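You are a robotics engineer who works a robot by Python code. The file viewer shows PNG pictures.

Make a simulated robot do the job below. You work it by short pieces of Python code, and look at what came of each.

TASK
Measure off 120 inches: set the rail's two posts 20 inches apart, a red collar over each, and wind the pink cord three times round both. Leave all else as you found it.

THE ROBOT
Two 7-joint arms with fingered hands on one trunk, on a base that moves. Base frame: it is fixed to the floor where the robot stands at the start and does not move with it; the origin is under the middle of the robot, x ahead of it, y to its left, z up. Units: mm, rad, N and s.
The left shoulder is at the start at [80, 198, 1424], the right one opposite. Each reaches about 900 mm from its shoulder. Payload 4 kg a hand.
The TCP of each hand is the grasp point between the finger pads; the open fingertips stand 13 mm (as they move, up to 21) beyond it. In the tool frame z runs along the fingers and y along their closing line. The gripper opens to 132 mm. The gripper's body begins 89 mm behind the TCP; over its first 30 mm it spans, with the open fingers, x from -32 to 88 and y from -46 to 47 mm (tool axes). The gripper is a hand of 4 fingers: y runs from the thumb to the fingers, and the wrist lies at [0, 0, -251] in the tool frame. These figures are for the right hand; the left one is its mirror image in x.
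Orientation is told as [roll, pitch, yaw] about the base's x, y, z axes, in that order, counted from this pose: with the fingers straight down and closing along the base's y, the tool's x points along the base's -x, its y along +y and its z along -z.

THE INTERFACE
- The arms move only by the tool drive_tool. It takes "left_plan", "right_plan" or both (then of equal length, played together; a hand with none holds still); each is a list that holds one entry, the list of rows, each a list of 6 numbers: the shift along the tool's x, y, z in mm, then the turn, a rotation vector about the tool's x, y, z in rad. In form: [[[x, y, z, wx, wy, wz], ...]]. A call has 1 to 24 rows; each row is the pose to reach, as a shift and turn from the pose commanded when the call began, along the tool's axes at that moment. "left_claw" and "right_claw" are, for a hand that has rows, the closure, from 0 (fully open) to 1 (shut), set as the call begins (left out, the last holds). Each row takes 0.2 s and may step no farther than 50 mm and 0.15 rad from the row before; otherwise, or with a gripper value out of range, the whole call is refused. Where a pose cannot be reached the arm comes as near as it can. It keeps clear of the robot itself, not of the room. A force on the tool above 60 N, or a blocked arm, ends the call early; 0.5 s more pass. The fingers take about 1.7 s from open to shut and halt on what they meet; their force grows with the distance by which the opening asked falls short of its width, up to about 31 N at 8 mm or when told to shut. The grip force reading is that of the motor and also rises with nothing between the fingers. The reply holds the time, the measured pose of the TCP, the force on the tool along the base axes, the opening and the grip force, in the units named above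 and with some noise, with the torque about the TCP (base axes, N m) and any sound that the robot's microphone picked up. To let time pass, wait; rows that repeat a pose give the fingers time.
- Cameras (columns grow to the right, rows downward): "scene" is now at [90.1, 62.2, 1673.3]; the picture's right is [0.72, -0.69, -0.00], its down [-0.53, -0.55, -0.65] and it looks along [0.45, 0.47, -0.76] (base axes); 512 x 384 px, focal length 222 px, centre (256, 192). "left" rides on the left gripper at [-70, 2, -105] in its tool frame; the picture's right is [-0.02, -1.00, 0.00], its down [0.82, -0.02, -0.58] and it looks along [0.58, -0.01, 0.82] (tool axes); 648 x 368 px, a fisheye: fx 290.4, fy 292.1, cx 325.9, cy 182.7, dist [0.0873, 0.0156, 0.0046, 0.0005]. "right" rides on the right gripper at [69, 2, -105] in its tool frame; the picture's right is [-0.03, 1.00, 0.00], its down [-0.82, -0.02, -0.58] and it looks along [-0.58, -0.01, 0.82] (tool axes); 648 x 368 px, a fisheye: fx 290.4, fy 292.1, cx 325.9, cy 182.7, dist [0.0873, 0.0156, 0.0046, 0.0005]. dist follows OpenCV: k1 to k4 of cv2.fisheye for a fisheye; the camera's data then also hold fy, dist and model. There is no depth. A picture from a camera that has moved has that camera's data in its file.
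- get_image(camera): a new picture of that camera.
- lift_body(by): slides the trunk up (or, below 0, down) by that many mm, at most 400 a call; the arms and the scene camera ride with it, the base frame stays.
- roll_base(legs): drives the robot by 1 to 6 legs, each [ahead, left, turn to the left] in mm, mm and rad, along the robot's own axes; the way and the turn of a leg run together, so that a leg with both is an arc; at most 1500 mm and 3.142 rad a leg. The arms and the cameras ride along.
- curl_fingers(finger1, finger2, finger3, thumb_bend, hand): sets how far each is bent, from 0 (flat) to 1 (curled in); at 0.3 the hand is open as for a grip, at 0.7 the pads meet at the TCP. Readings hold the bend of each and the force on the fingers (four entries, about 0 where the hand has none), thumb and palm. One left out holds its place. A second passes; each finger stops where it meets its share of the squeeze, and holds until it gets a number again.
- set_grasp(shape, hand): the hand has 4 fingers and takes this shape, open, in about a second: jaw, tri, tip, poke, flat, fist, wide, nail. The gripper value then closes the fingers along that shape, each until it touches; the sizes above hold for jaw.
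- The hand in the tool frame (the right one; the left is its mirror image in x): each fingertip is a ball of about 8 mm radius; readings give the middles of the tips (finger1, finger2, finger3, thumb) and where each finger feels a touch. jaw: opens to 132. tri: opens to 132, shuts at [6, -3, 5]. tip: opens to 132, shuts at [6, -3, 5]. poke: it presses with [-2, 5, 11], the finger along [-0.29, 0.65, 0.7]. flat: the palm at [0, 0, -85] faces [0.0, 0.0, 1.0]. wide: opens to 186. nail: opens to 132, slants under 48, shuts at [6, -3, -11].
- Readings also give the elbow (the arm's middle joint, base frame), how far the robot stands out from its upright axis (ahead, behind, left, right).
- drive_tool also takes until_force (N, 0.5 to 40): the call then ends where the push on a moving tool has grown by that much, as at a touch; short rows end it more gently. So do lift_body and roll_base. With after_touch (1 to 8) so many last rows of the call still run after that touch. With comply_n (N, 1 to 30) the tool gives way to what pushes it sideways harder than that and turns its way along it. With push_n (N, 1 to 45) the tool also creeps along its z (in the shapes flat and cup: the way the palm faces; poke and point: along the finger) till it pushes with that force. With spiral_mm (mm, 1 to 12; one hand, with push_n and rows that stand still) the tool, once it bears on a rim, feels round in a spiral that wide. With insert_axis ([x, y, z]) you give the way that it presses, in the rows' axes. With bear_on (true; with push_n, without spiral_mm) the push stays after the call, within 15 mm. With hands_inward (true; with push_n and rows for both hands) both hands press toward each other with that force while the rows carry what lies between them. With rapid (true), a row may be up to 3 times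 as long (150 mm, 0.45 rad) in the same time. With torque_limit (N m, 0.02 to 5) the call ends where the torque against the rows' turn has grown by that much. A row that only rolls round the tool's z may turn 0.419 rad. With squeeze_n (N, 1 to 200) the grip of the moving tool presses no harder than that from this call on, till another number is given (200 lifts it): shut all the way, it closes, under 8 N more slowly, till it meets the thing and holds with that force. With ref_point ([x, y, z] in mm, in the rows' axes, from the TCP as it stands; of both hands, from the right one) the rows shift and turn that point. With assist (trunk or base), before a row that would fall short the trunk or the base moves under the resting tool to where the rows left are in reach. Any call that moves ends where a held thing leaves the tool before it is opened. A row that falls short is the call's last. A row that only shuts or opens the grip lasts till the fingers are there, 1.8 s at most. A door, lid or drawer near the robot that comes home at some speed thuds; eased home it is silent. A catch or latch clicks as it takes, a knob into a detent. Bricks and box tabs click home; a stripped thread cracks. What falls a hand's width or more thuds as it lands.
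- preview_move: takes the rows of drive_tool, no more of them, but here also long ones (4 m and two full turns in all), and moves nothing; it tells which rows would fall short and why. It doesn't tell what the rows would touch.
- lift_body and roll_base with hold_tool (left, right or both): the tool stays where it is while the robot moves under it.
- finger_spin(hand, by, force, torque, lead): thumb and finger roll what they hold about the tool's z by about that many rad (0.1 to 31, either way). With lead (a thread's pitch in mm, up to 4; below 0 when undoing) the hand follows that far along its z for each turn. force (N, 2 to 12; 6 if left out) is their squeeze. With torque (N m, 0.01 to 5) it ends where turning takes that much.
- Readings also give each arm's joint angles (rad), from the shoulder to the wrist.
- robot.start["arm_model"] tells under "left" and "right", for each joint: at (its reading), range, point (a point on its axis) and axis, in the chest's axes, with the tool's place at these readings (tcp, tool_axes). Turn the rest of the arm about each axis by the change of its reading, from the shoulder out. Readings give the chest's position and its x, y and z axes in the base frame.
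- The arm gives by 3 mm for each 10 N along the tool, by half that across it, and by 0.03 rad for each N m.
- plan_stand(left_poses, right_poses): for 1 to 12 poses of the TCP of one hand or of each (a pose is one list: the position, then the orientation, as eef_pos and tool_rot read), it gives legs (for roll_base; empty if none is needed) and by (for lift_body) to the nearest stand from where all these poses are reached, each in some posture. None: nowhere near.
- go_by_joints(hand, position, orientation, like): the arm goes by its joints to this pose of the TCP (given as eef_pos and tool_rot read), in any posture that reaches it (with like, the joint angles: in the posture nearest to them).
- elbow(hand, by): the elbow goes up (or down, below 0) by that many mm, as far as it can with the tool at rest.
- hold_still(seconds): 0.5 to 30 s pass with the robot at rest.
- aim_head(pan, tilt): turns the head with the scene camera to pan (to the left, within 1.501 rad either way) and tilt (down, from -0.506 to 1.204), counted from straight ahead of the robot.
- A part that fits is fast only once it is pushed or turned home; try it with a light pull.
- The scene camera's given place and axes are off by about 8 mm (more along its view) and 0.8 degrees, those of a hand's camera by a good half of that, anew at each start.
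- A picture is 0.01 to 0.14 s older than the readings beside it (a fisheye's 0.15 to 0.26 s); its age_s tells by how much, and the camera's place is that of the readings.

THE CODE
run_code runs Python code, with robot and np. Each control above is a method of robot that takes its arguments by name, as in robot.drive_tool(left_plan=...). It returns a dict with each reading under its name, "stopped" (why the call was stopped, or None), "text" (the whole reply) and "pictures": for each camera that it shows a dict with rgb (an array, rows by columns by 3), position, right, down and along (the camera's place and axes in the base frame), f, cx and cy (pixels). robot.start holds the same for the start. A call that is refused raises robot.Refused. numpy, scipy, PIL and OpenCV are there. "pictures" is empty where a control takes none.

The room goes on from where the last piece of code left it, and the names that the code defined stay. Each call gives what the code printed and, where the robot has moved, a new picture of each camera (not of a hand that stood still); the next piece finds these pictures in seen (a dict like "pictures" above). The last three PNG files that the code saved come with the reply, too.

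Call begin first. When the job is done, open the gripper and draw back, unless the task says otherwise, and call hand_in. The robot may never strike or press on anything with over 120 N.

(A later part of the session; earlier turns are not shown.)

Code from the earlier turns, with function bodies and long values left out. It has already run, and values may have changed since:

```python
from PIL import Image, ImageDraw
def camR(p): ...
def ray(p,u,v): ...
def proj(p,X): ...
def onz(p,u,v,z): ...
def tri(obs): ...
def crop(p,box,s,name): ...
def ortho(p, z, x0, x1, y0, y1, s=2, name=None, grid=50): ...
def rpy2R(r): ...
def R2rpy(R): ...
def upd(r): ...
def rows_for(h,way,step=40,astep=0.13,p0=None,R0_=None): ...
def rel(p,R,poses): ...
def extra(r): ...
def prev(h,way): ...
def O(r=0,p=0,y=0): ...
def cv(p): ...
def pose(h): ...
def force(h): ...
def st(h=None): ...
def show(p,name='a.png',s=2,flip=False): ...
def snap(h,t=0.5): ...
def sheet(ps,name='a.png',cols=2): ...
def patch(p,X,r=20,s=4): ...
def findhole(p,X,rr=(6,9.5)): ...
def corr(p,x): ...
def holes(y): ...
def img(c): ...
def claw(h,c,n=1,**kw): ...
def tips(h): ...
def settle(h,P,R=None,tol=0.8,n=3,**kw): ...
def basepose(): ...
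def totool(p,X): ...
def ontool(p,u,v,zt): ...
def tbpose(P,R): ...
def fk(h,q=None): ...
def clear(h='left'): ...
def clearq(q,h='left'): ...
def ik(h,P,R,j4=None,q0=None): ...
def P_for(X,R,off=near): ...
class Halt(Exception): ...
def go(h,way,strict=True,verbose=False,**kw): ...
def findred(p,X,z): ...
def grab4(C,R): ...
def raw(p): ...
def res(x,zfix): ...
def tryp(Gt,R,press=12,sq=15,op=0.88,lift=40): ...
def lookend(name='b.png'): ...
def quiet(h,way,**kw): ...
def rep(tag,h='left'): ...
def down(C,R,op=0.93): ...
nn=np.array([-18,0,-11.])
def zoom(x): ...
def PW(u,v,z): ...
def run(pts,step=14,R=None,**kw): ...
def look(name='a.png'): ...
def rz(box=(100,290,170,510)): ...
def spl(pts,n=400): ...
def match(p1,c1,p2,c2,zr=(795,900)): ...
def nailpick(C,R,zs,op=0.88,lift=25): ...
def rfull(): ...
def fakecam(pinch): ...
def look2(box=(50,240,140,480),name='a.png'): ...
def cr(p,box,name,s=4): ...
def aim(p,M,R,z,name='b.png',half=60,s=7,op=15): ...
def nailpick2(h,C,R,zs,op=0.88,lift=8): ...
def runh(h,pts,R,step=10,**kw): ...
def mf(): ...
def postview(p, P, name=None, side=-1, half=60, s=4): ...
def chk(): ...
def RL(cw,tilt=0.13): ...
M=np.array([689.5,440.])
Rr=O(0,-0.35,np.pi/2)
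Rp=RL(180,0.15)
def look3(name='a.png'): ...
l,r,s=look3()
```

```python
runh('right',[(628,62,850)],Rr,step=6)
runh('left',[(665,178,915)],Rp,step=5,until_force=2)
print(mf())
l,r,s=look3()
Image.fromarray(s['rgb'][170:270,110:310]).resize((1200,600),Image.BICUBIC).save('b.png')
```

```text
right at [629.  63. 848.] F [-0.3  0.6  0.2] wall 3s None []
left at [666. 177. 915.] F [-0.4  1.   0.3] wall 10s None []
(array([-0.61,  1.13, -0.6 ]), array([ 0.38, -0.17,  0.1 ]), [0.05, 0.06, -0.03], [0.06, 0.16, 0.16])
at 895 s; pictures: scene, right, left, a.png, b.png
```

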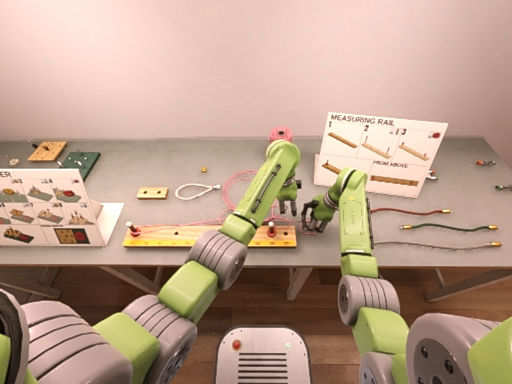

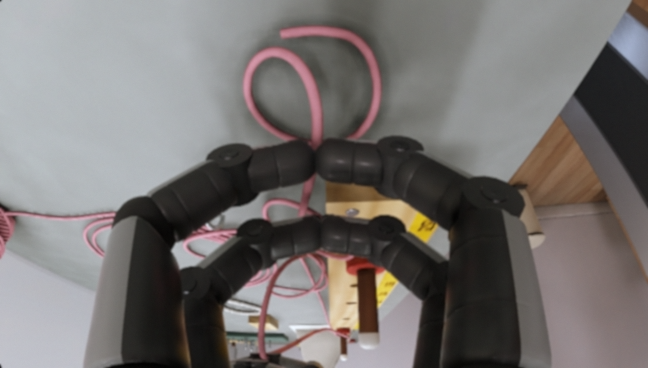

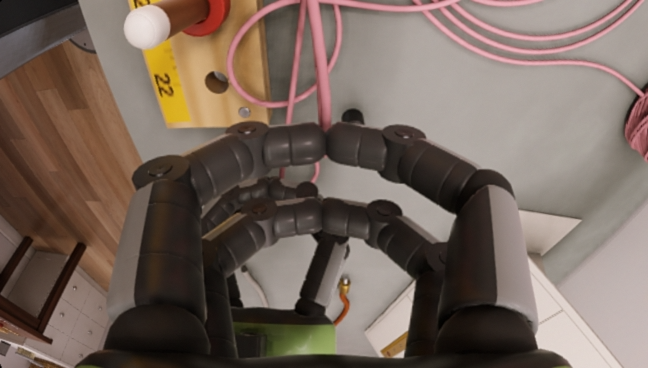

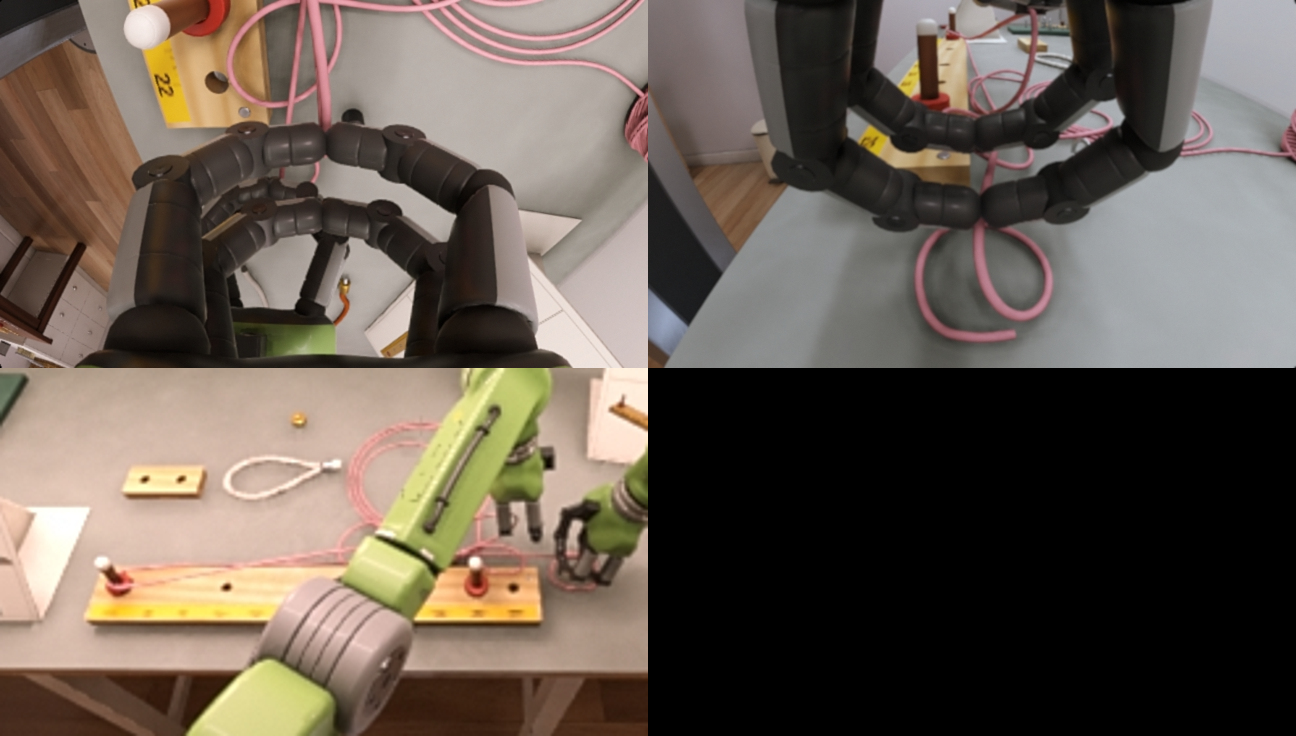

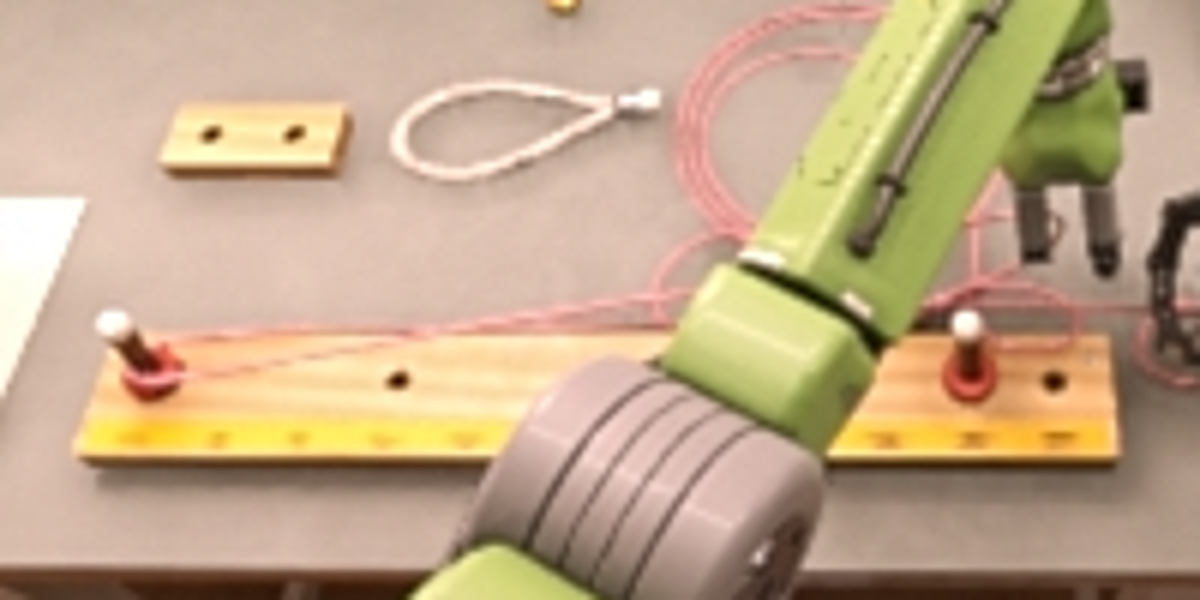

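```python
runh('left',[(660,178,924),(565,176,924)],Rp,step=8,until_force=2)
a=snap('left'); ra=img('right')
runh('left',[(560,176,885)],Rp,step=6,until_force=2)
b=snap('left'); rb=img('right')
sheet([a,ra['rgb'][::-1,::-1],b,rb['rgb'][::-1,::-1]])
```

```text
left at [567. 176. 924.] F [-1.   0.3  0.4] wall 15s None []
left at [558. 175. 883.] F [-0.3  0.1  0. ] wall 6s None []
at 903 s; pictures: scene, left, a.png
```

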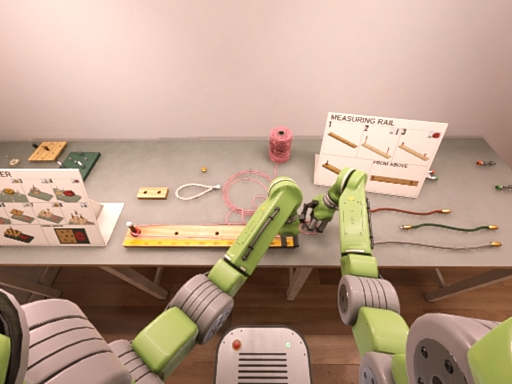

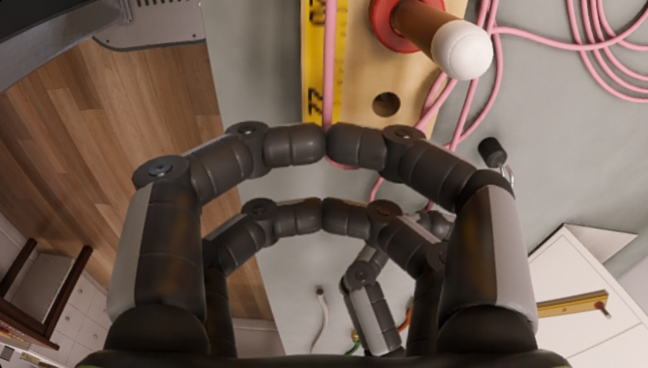

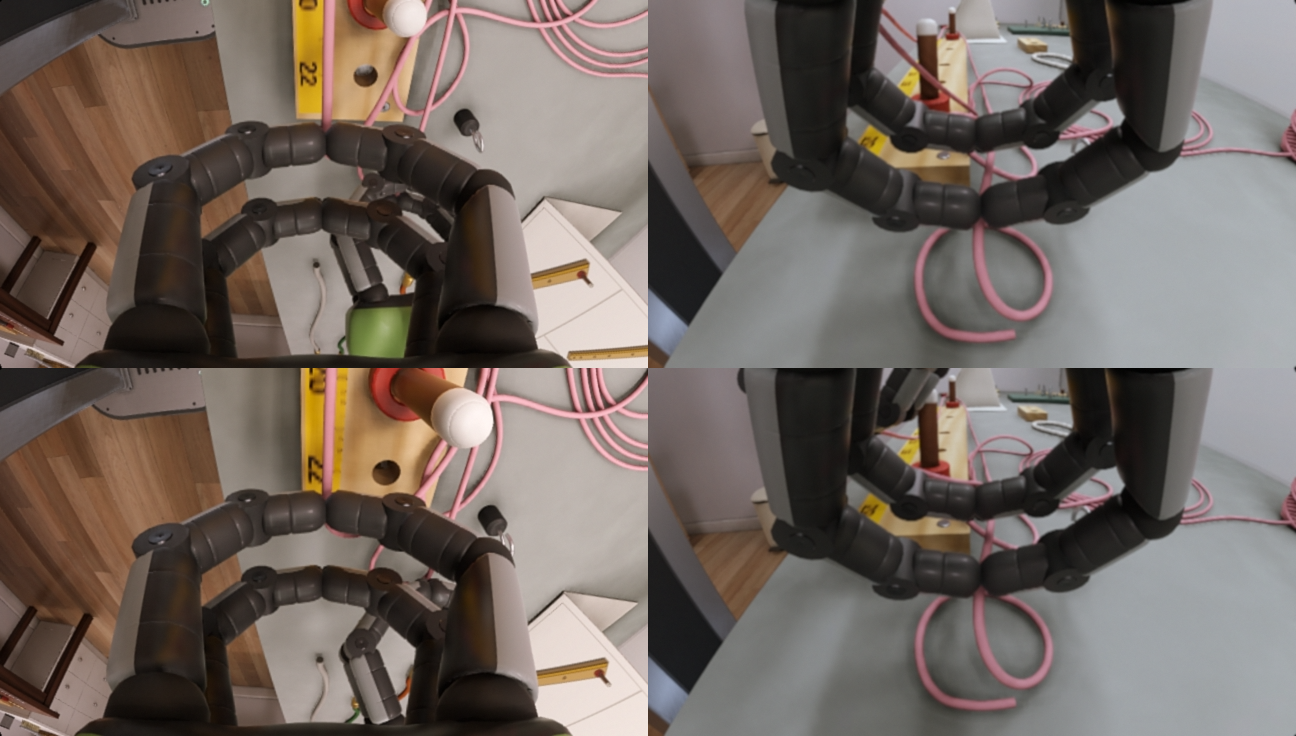

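```python
runh('left',[(575,177,850)],Rp,step=5,until_force=2)
a=snap('left')
claw('left',0.8,n=4)
b=snap('left',1.0)
p,R=pose('left')
go('left',(p+[0,0,75],None),step=8,until_force=3)
c=snap('left')
go('left',(np.array([620,280,980.]),RL(180,-0.3)),step=20,claw=0.0)
d=snap('left')
sheet([a,b,c,d]); ortho(d,820,530,780,110,500,s=3.4,name='b.png',grid=50)
```

```text
left at [577. 178. 850.] F [-0.3  0.3 -0.6] wall 7s None []
at 915 s; pictures: scene, left, a.png, b.png
```

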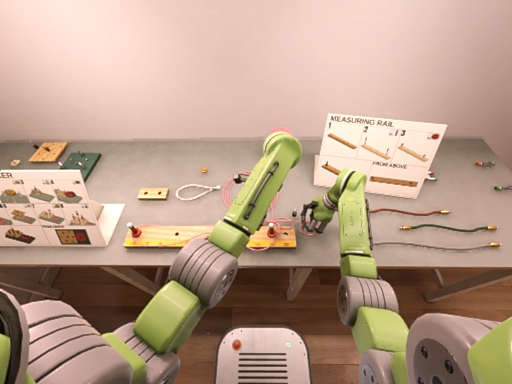

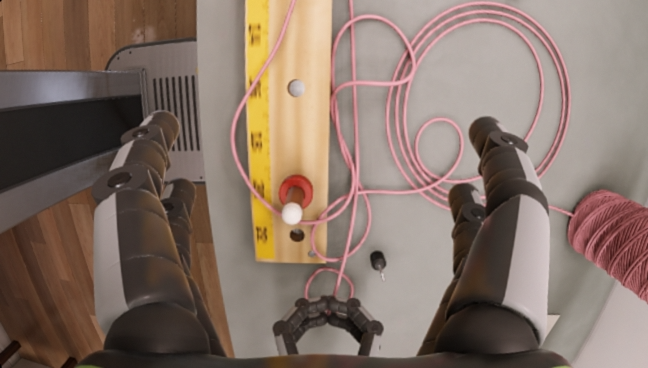

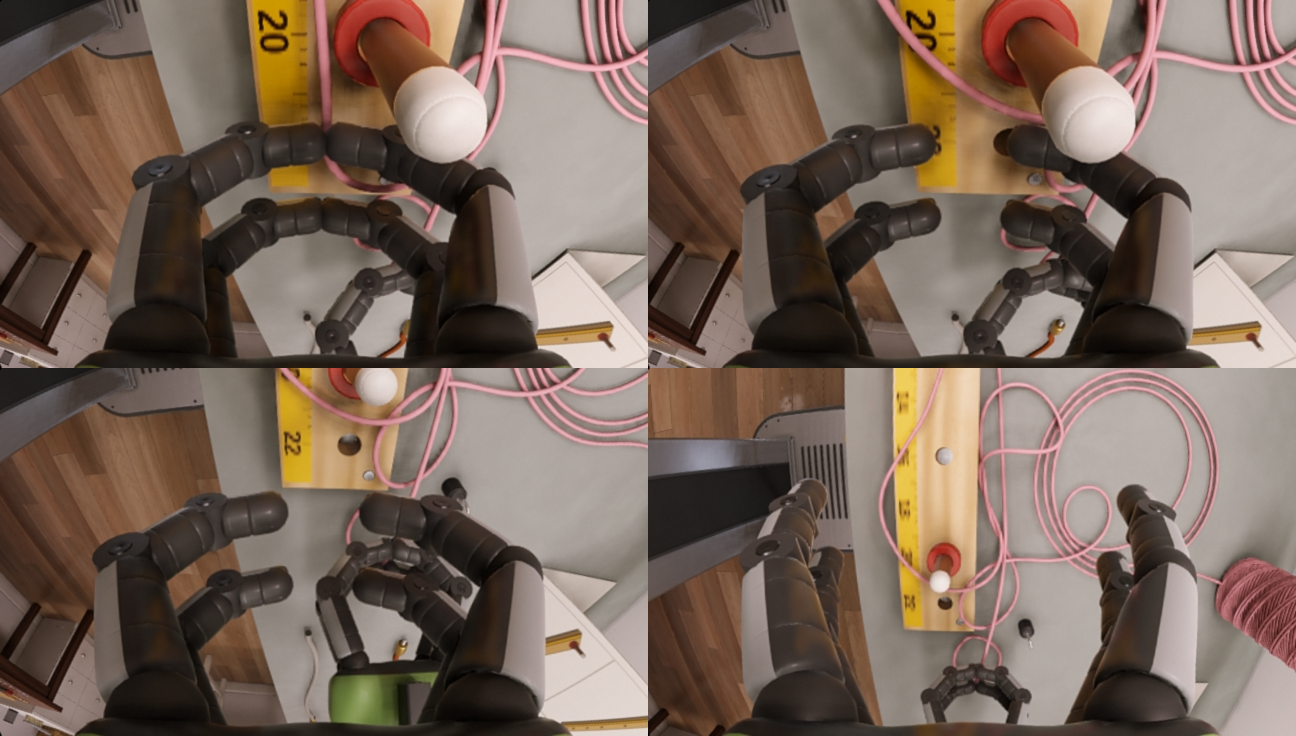

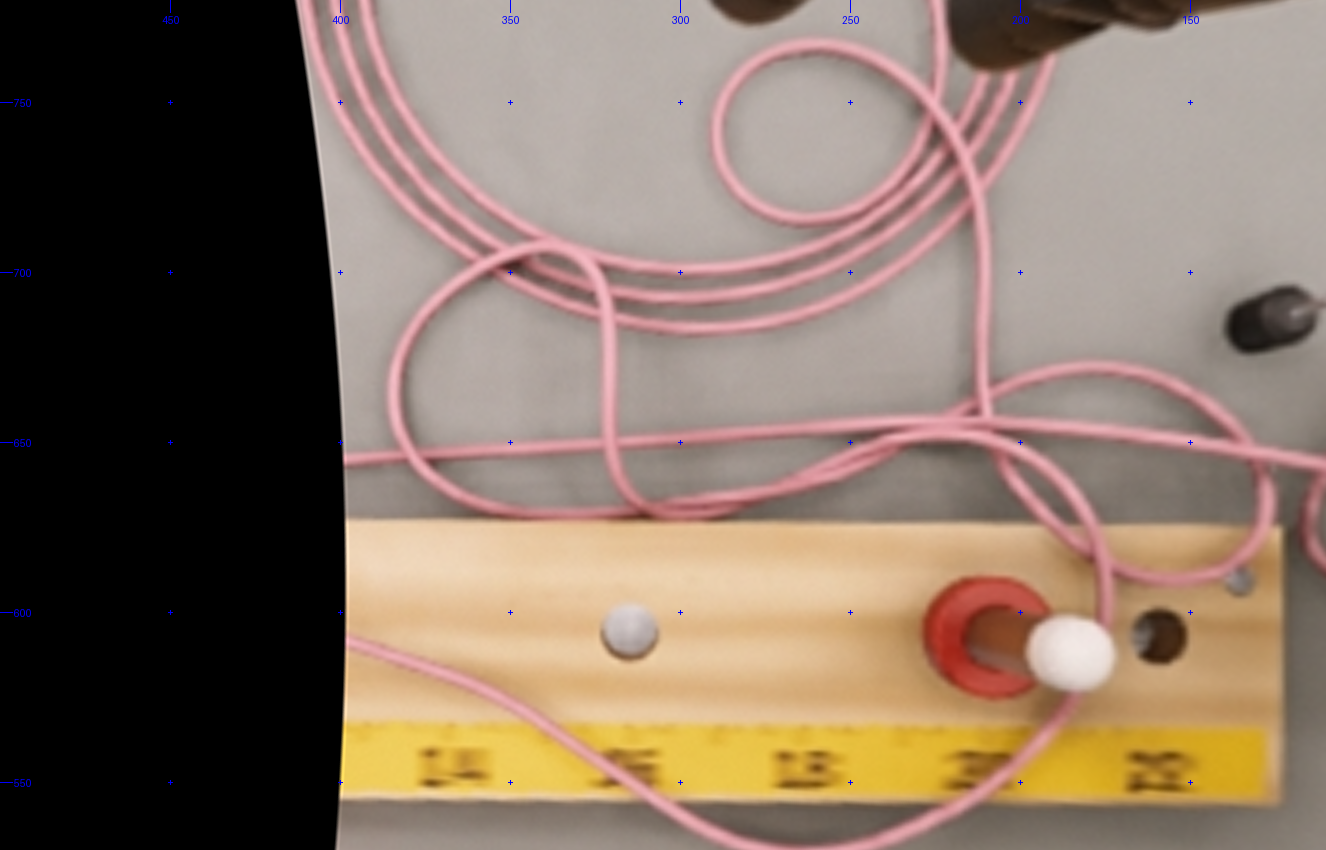

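```python
go('left',(np.array([665,270,925.]),RL(180,-0.4)),step=20)
v2=snap('left')
go('left',(np.array([690,290,925.]),RL(120,0.0)),step=20)
v3=snap('left')
ortho(v2,815,590,740,150,400,s=5.5,name='a.png',grid=20); ortho(v3,815,590,740,150,400,s=5.5,name='b.png',grid=20)
print(v2['position'],v3['position'])
```

```text
[ 664.971  291.445 1050.332] [ 630.727  322.673 1034.118]
at 919 s; pictures: scene, left, a.png, b.png
```

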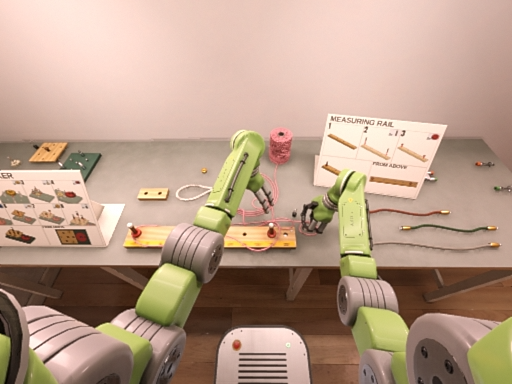

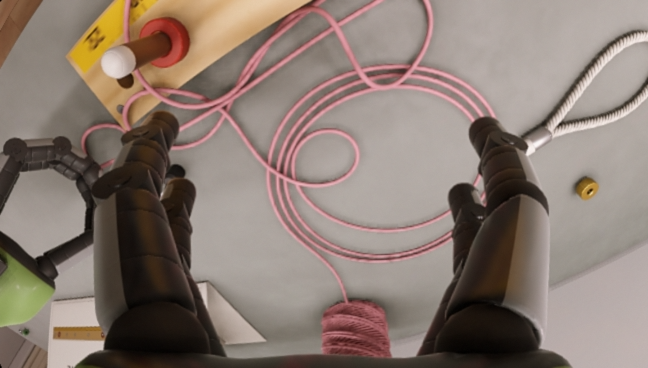

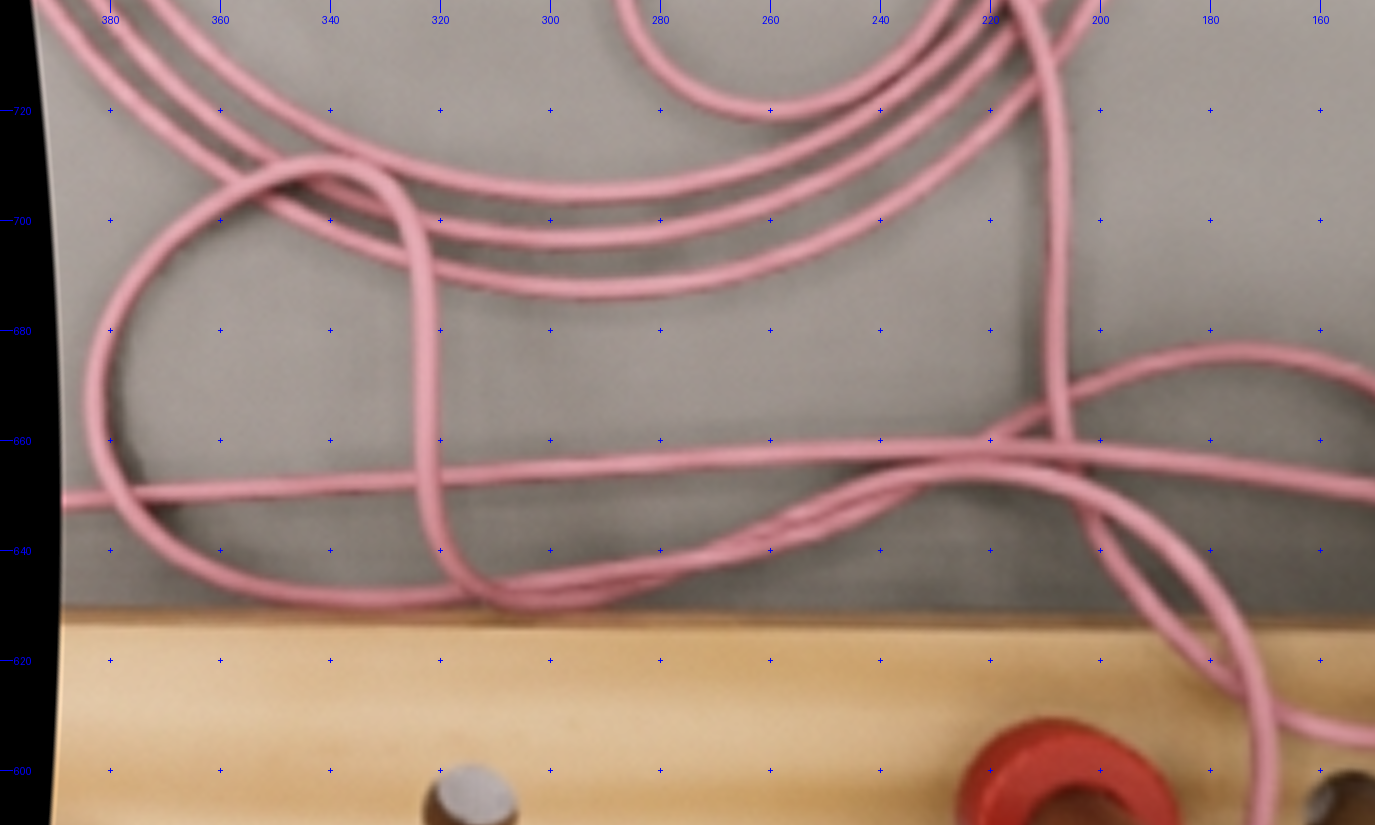

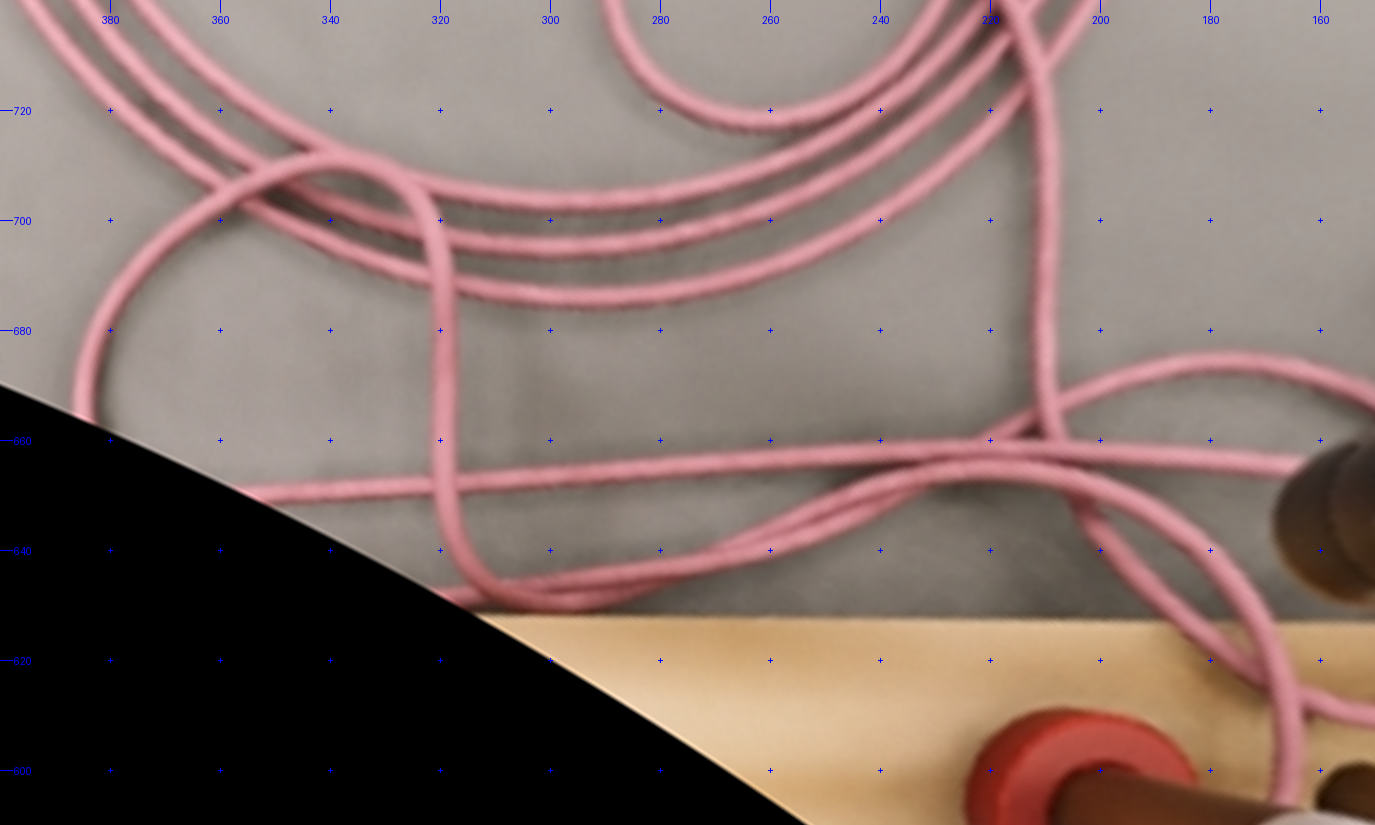

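```python
Rp=RL(64,0.23); M=np.array([699.,206.])
go('left',[(np.array([700,240,930.]),RL(90,0.1)),(P_for((M[0],M[1],900),Rp,nn),Rp)],step=20,claw=0.88)
go('left',[(P_for((M[0],M[1],852),Rp,nn),Rp)],step=8,until_force=3)
print(tips('left').round(1))
a=snap('left'); aim(a,M,Rp,807)
```

```text
[[703.5 192.5 851.8]
 [735.2 207.1 860.2]
 [721.2 235.8 860.3]
 [689.2 221.5 851.1]]
at 924 s; pictures: scene, left, b.png
```

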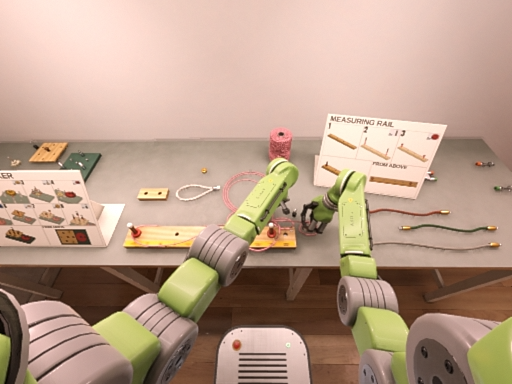

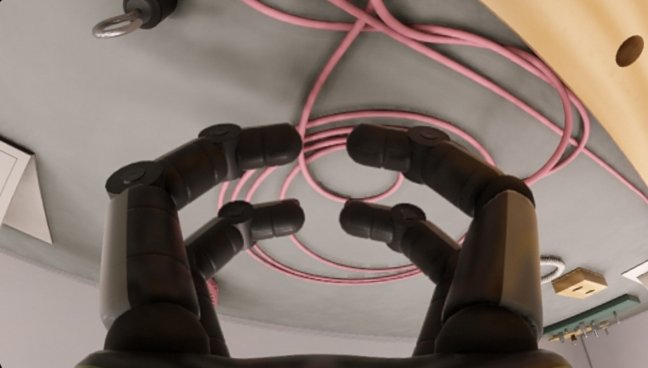

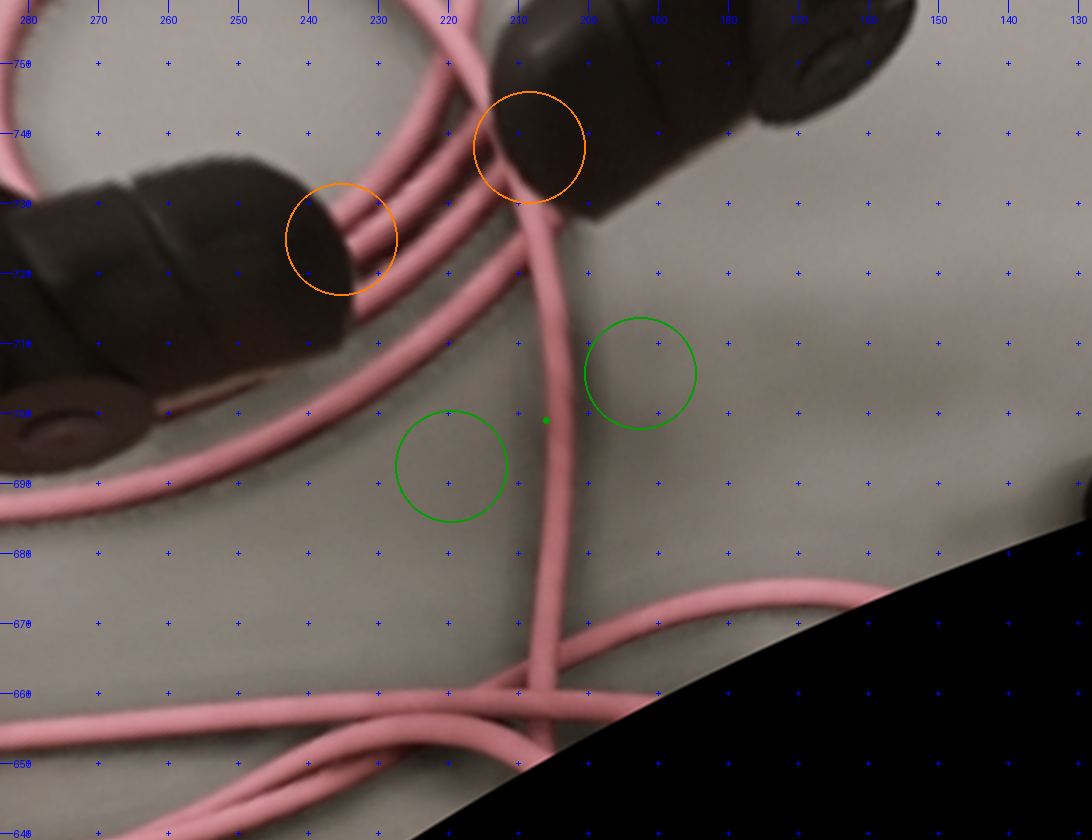

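```python
M=np.array([696.5,204.3])
go('left',[(P_for((M[0],M[1],828),Rp,nn),Rp)],step=4,astep=0.05,until_force=2.5); rep('hover')
nailpick2('left',M,Rp,807,lift=20)
```

```text
hover tipz [828.2 827.5] y [ 15.7 -16.6] F [-0.  1. -1.] ff [0.0, 0.0, 0.1, 0.0, 0.0, 0.0] gf 0.1 w 15.3
down tipz [808.2 807.3] y [ 15.7 -16.6] F [ 0.3 -0.3  1.8] ff [0.6, 0.0, 0.0, 0.1, 1.7, 0.1] gf 0.0 w 15.4
press tipz [808.1 807.7] y [ 15.7 -14.4] F [-0.7  0.   2.4] ff [0.9, 0.0, 0.0, 0.0, 1.8, 0.0] gf 0.0 w 15.4
shut tipz [808.5 808.4] y [ 5.6 -7.8] F [-1.7  0.4  7.3] ff [2.1, 0.1, 0.0, 0.0, 4.4, 0.0] gf 5.2 w 0.0
up tipz [815.1 815.4] y [ 4.1 -7.8] F [-0.2  0.3  0.3] ff [0.0, 0.1, 0.0, 0.0, 0.0, 0.0] gf 11.1 w 0.0
up tipz [834.9 835.1] y [ 4.1 -7.8] F [ 0.  -0.3 -0.8] ff [0.0, 0.1, 0.0, 0.1, 0.1, 0.0] gf 11.3 w 0.0
at 937 s; pictures: scene, left, a.png
```

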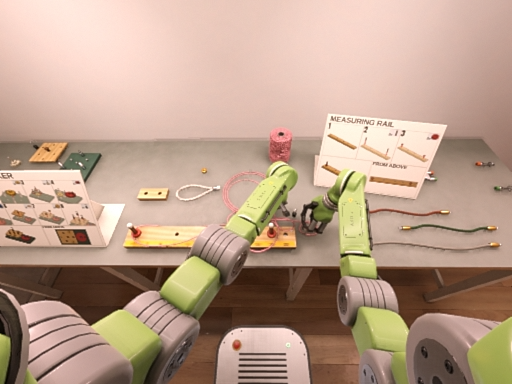

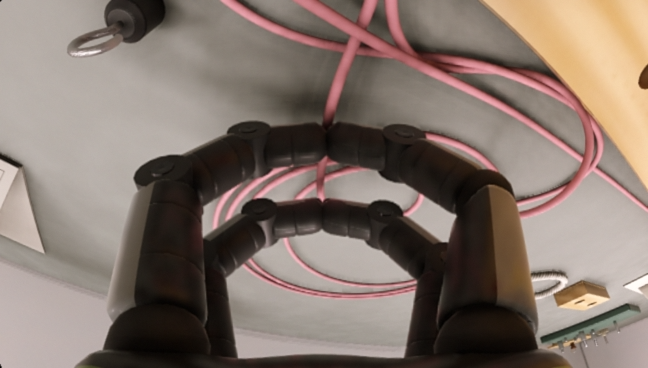

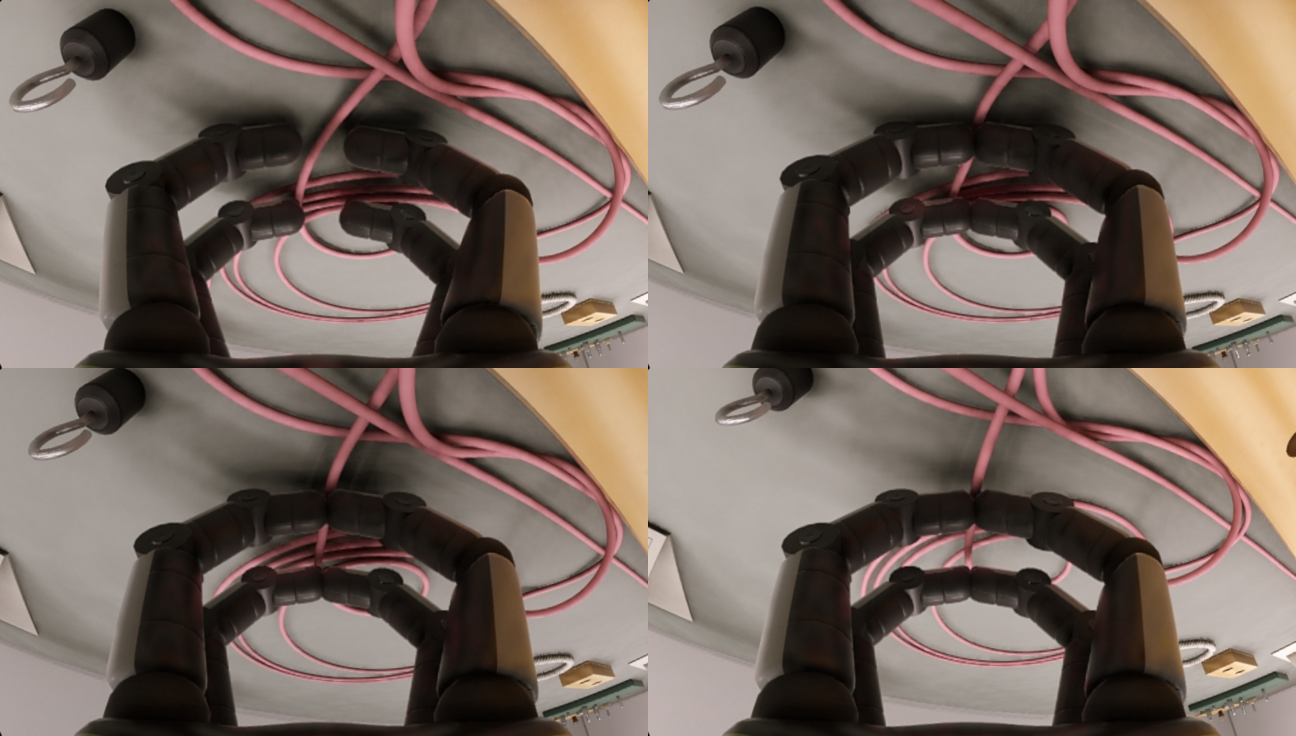

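```python
Rr=O(0,-0.2,np.pi/2)
runh('right',[(625,45,858)],Rr,step=6)
runh('left',[(700,230,868),(700,320,868)],RL(30,0.17),step=10)
l,r,s=look3()
```

```text
right at [627.  45. 857.] F [-0.1  0.1  0.1] wall 7s None []
left at [697. 321. 868.] F [-0.1 -0.3  0.5] wall 22s None []
at 943 s; pictures: scene, right, left, a.png
```

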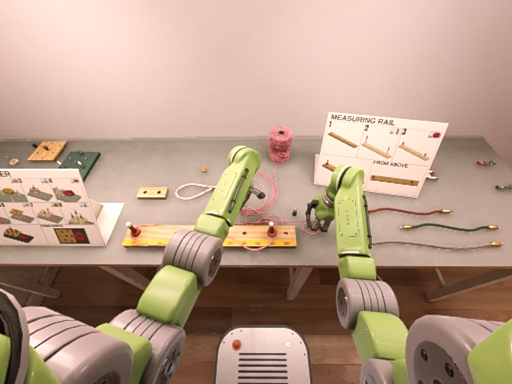

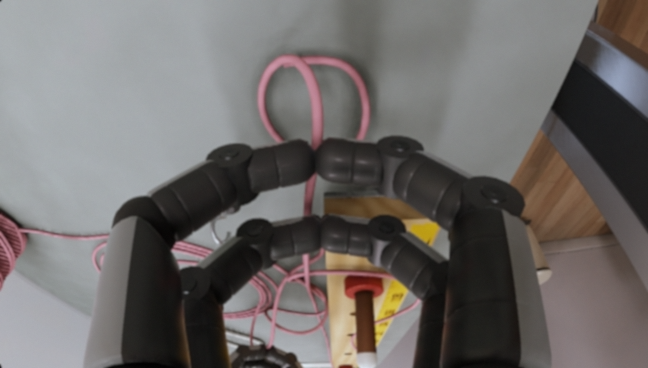

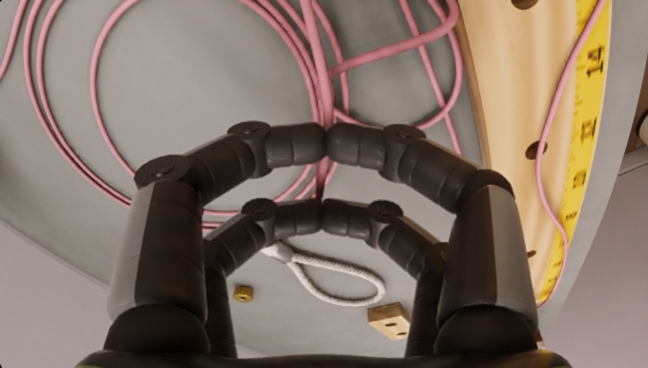

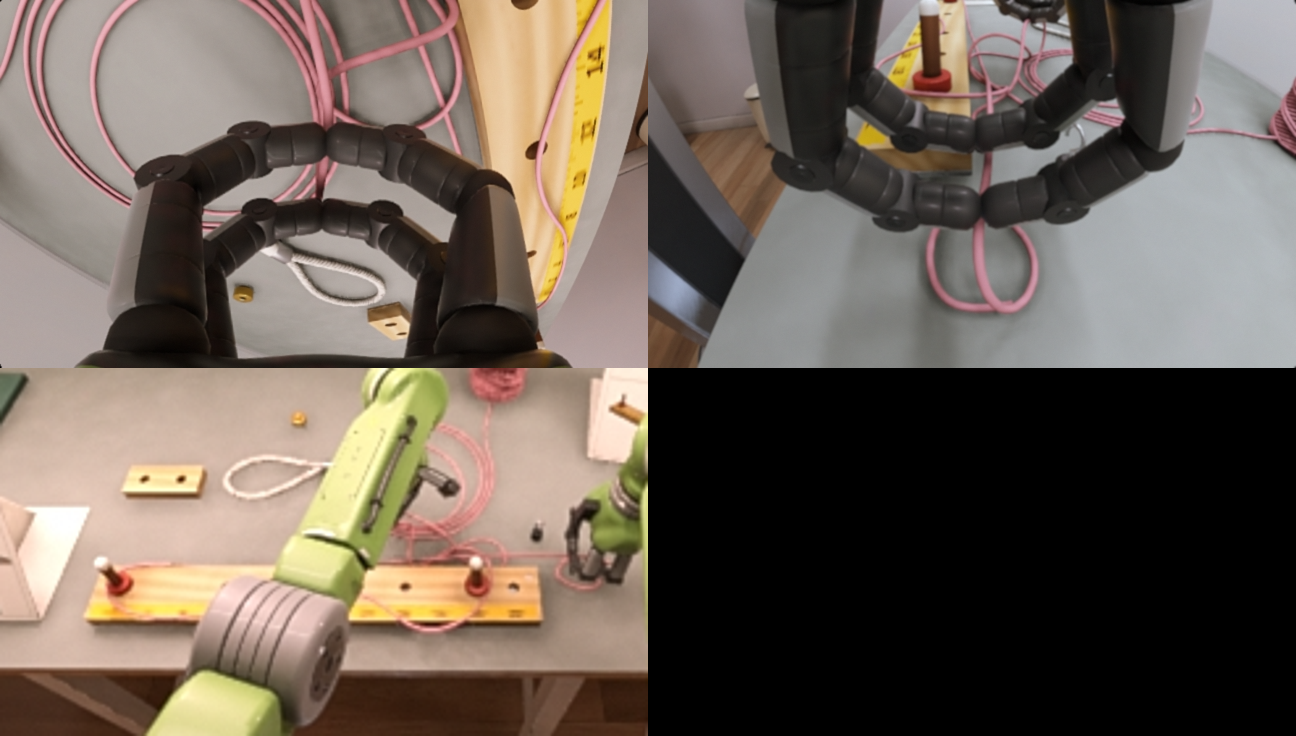

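```python
runh('left',[(690,450,868)],RL(5,0.17),step=10)
l,r,s=look3()
def zr(r,name='b.png',box=(170,190,470,368),s=4):
    x0,y0,x1,y1=box
    Image.fromarray(r['rgb'][y0:y1,x0:x1][::-1,::-1]).resize(((x1-x0)*s,(y1-y0)*s),Image.BICUBIC).save(name)
zr(r)
```

```text
left at [690. 451. 869.] F [-0.2 -0.2  0.2] wall 14s None []
at 946 s; pictures: scene, left, a.png, b.png
```

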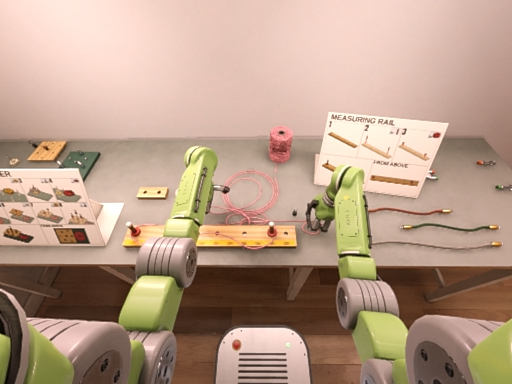

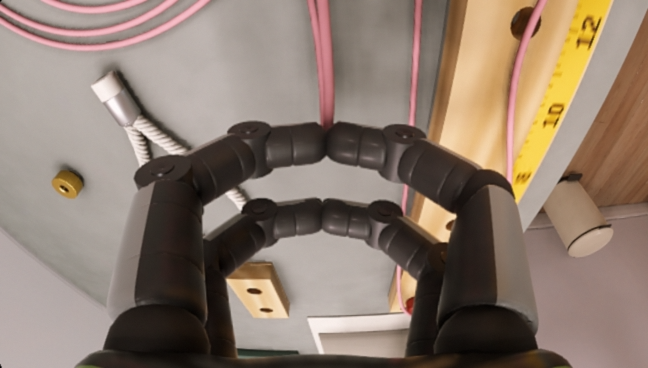

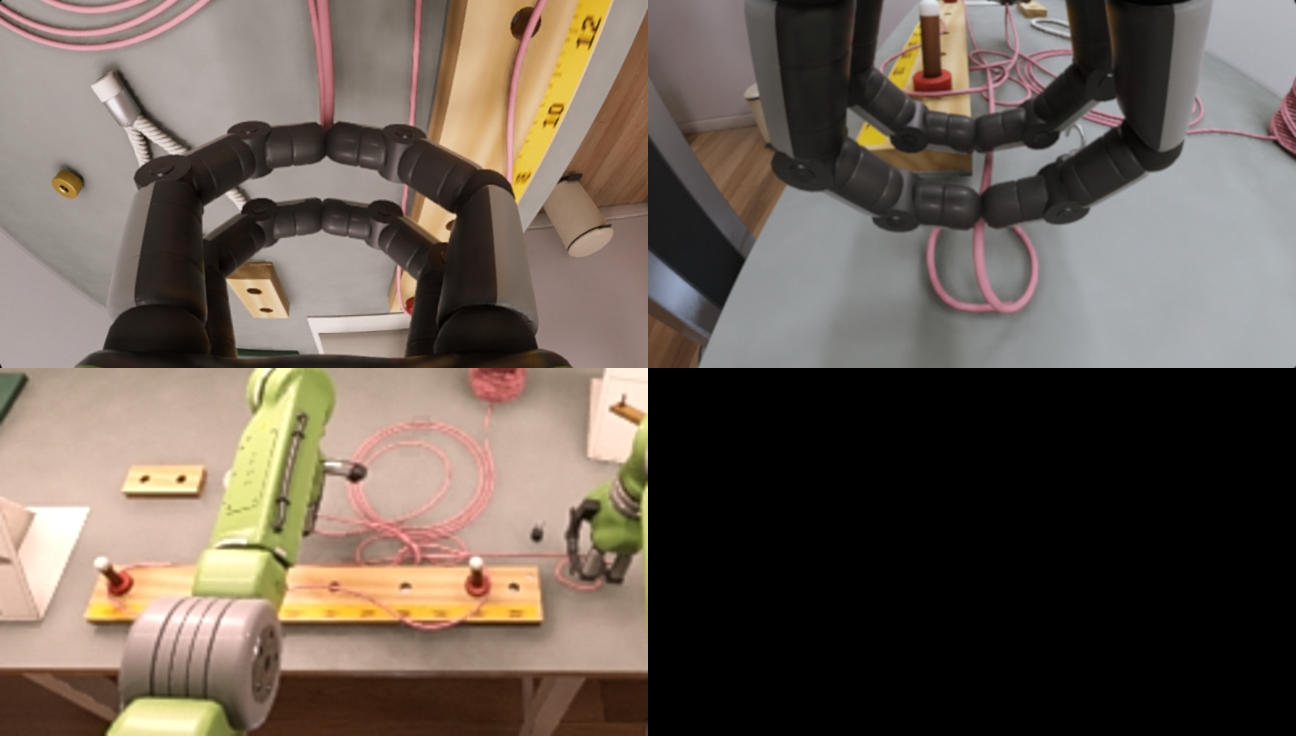

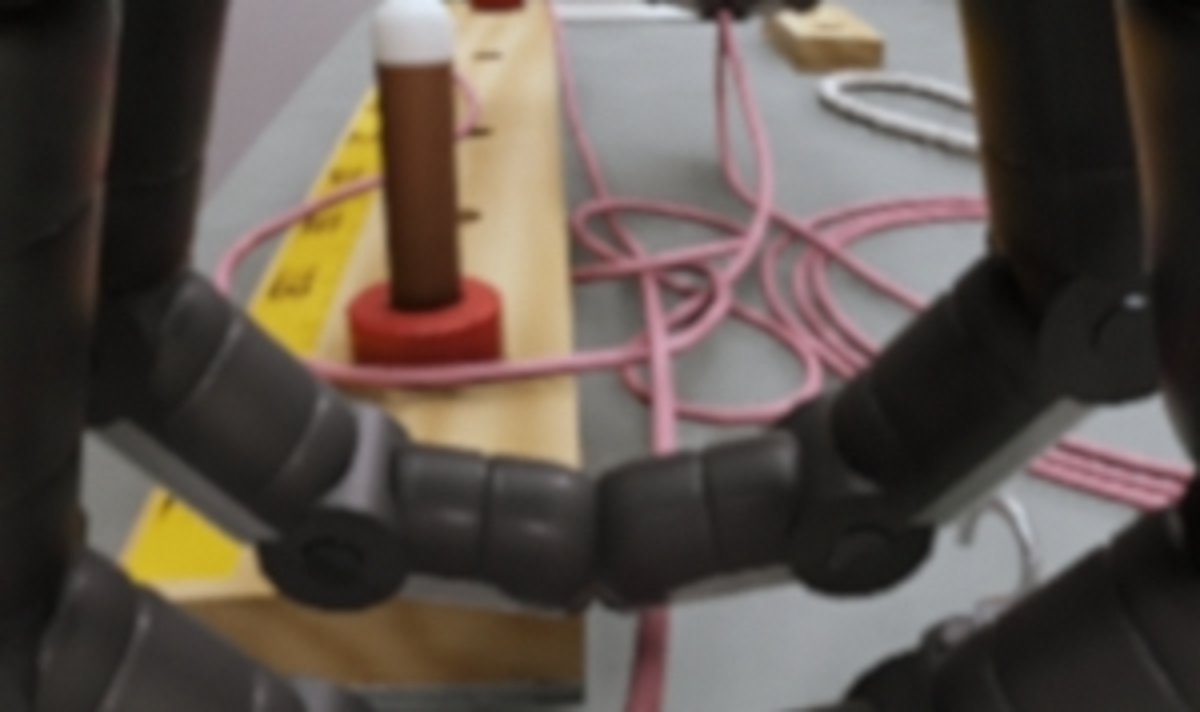

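```python
Rp=RL(0,0.17)
runh('left',[(660,570,872)],Rp,step=10,until_force=2)
l,r,s=look3(); zr(r)
```

```text
left at [659. 567. 869.] F [-0.6  0.7 -0.8] wall 28s None []
at 952 s; pictures: scene, left, a.png, b.png
```

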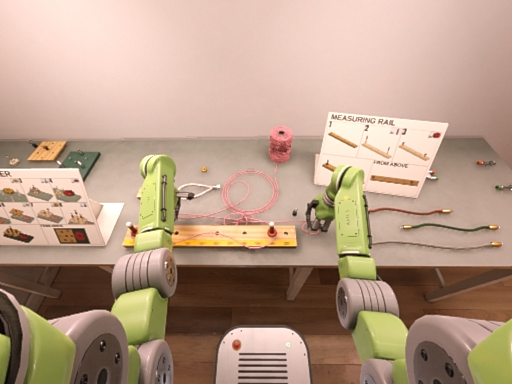

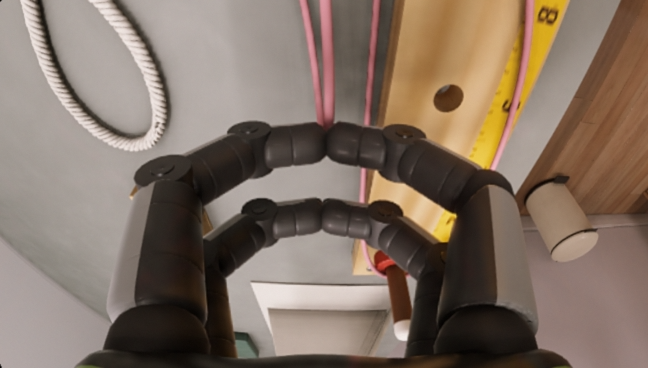

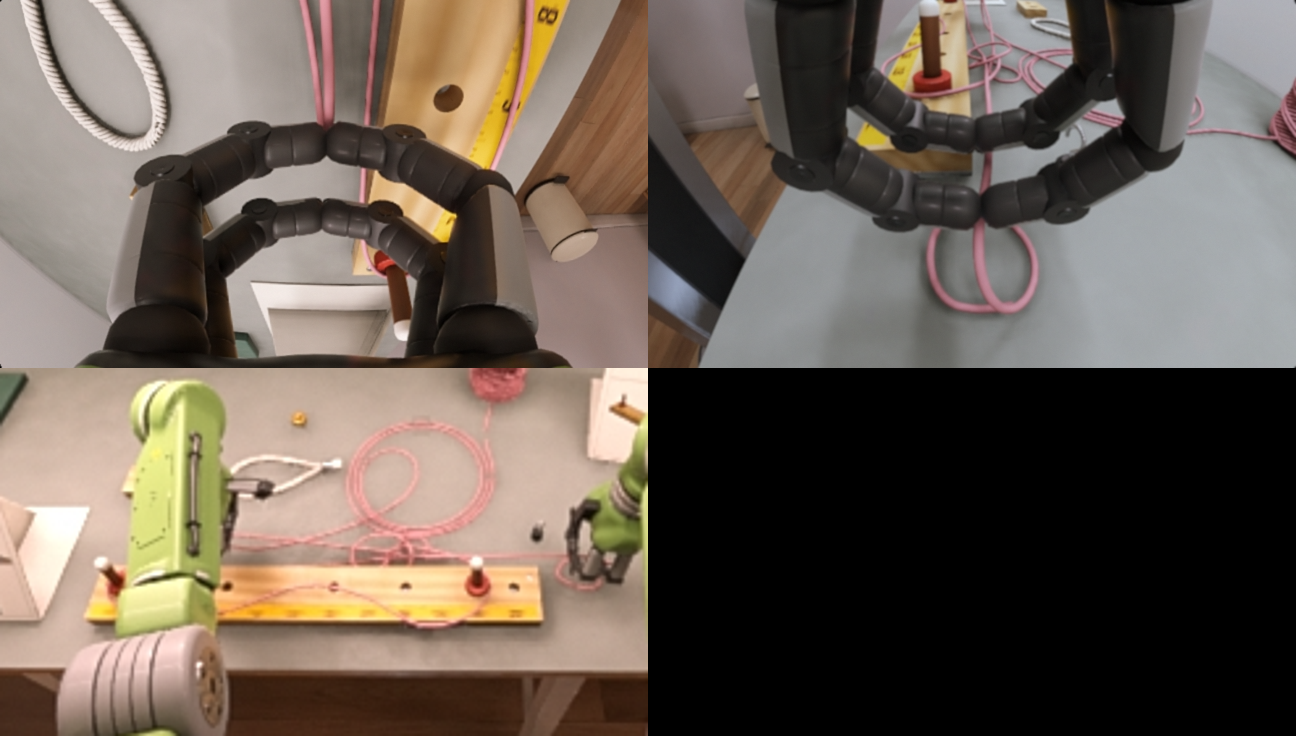

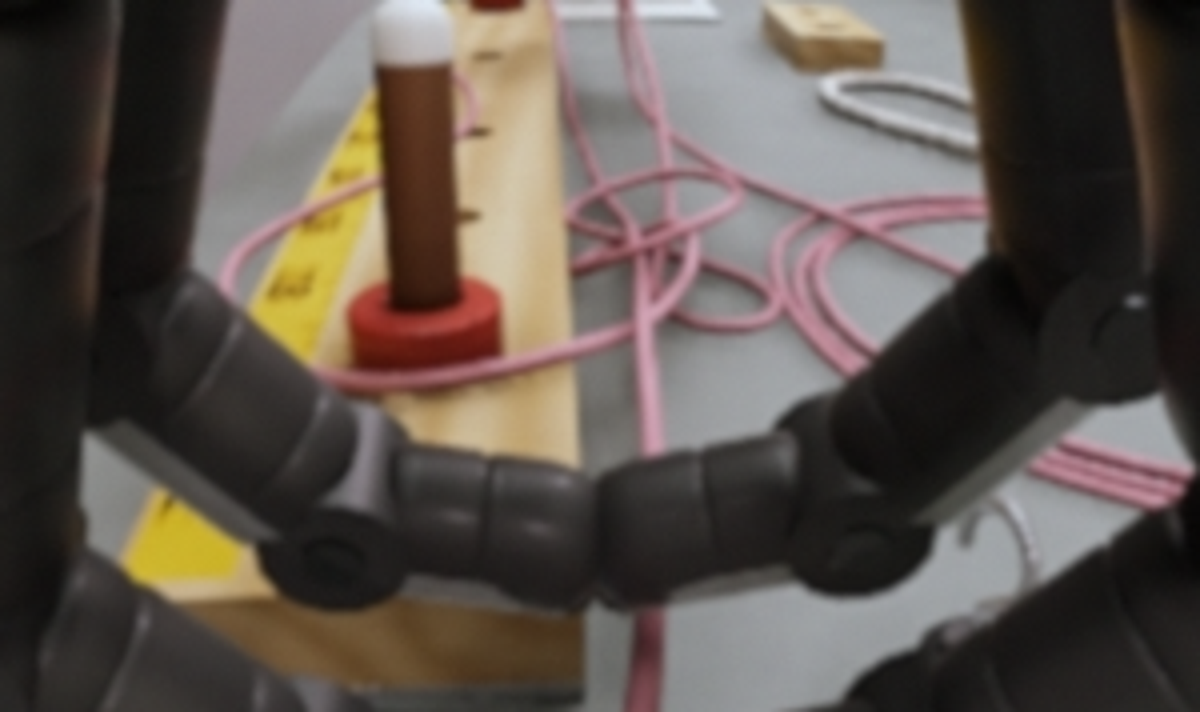

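```python
runh('left',[(600,610,885),(535,665,885)],Rp,step=10,until_force=2)
l,r,s=look3('b.png')
runh('left',[(528,700,890),(528,757,895)],Rp,step=8,until_force=2)
l,r,s=look3(); zr(r,'c.png'); print(clear())
```

```text
left at [533. 667. 883.] F [-0.5 -0.2 -0.1] wall 33s None []
left at [527. 756. 892.] F [-0.2 -0.5  0.1] wall 20s None []
[649. 479. 379. 214. 175.  75.]
at 965 s; pictures: scene, left, b.png, a.png, c.png
```

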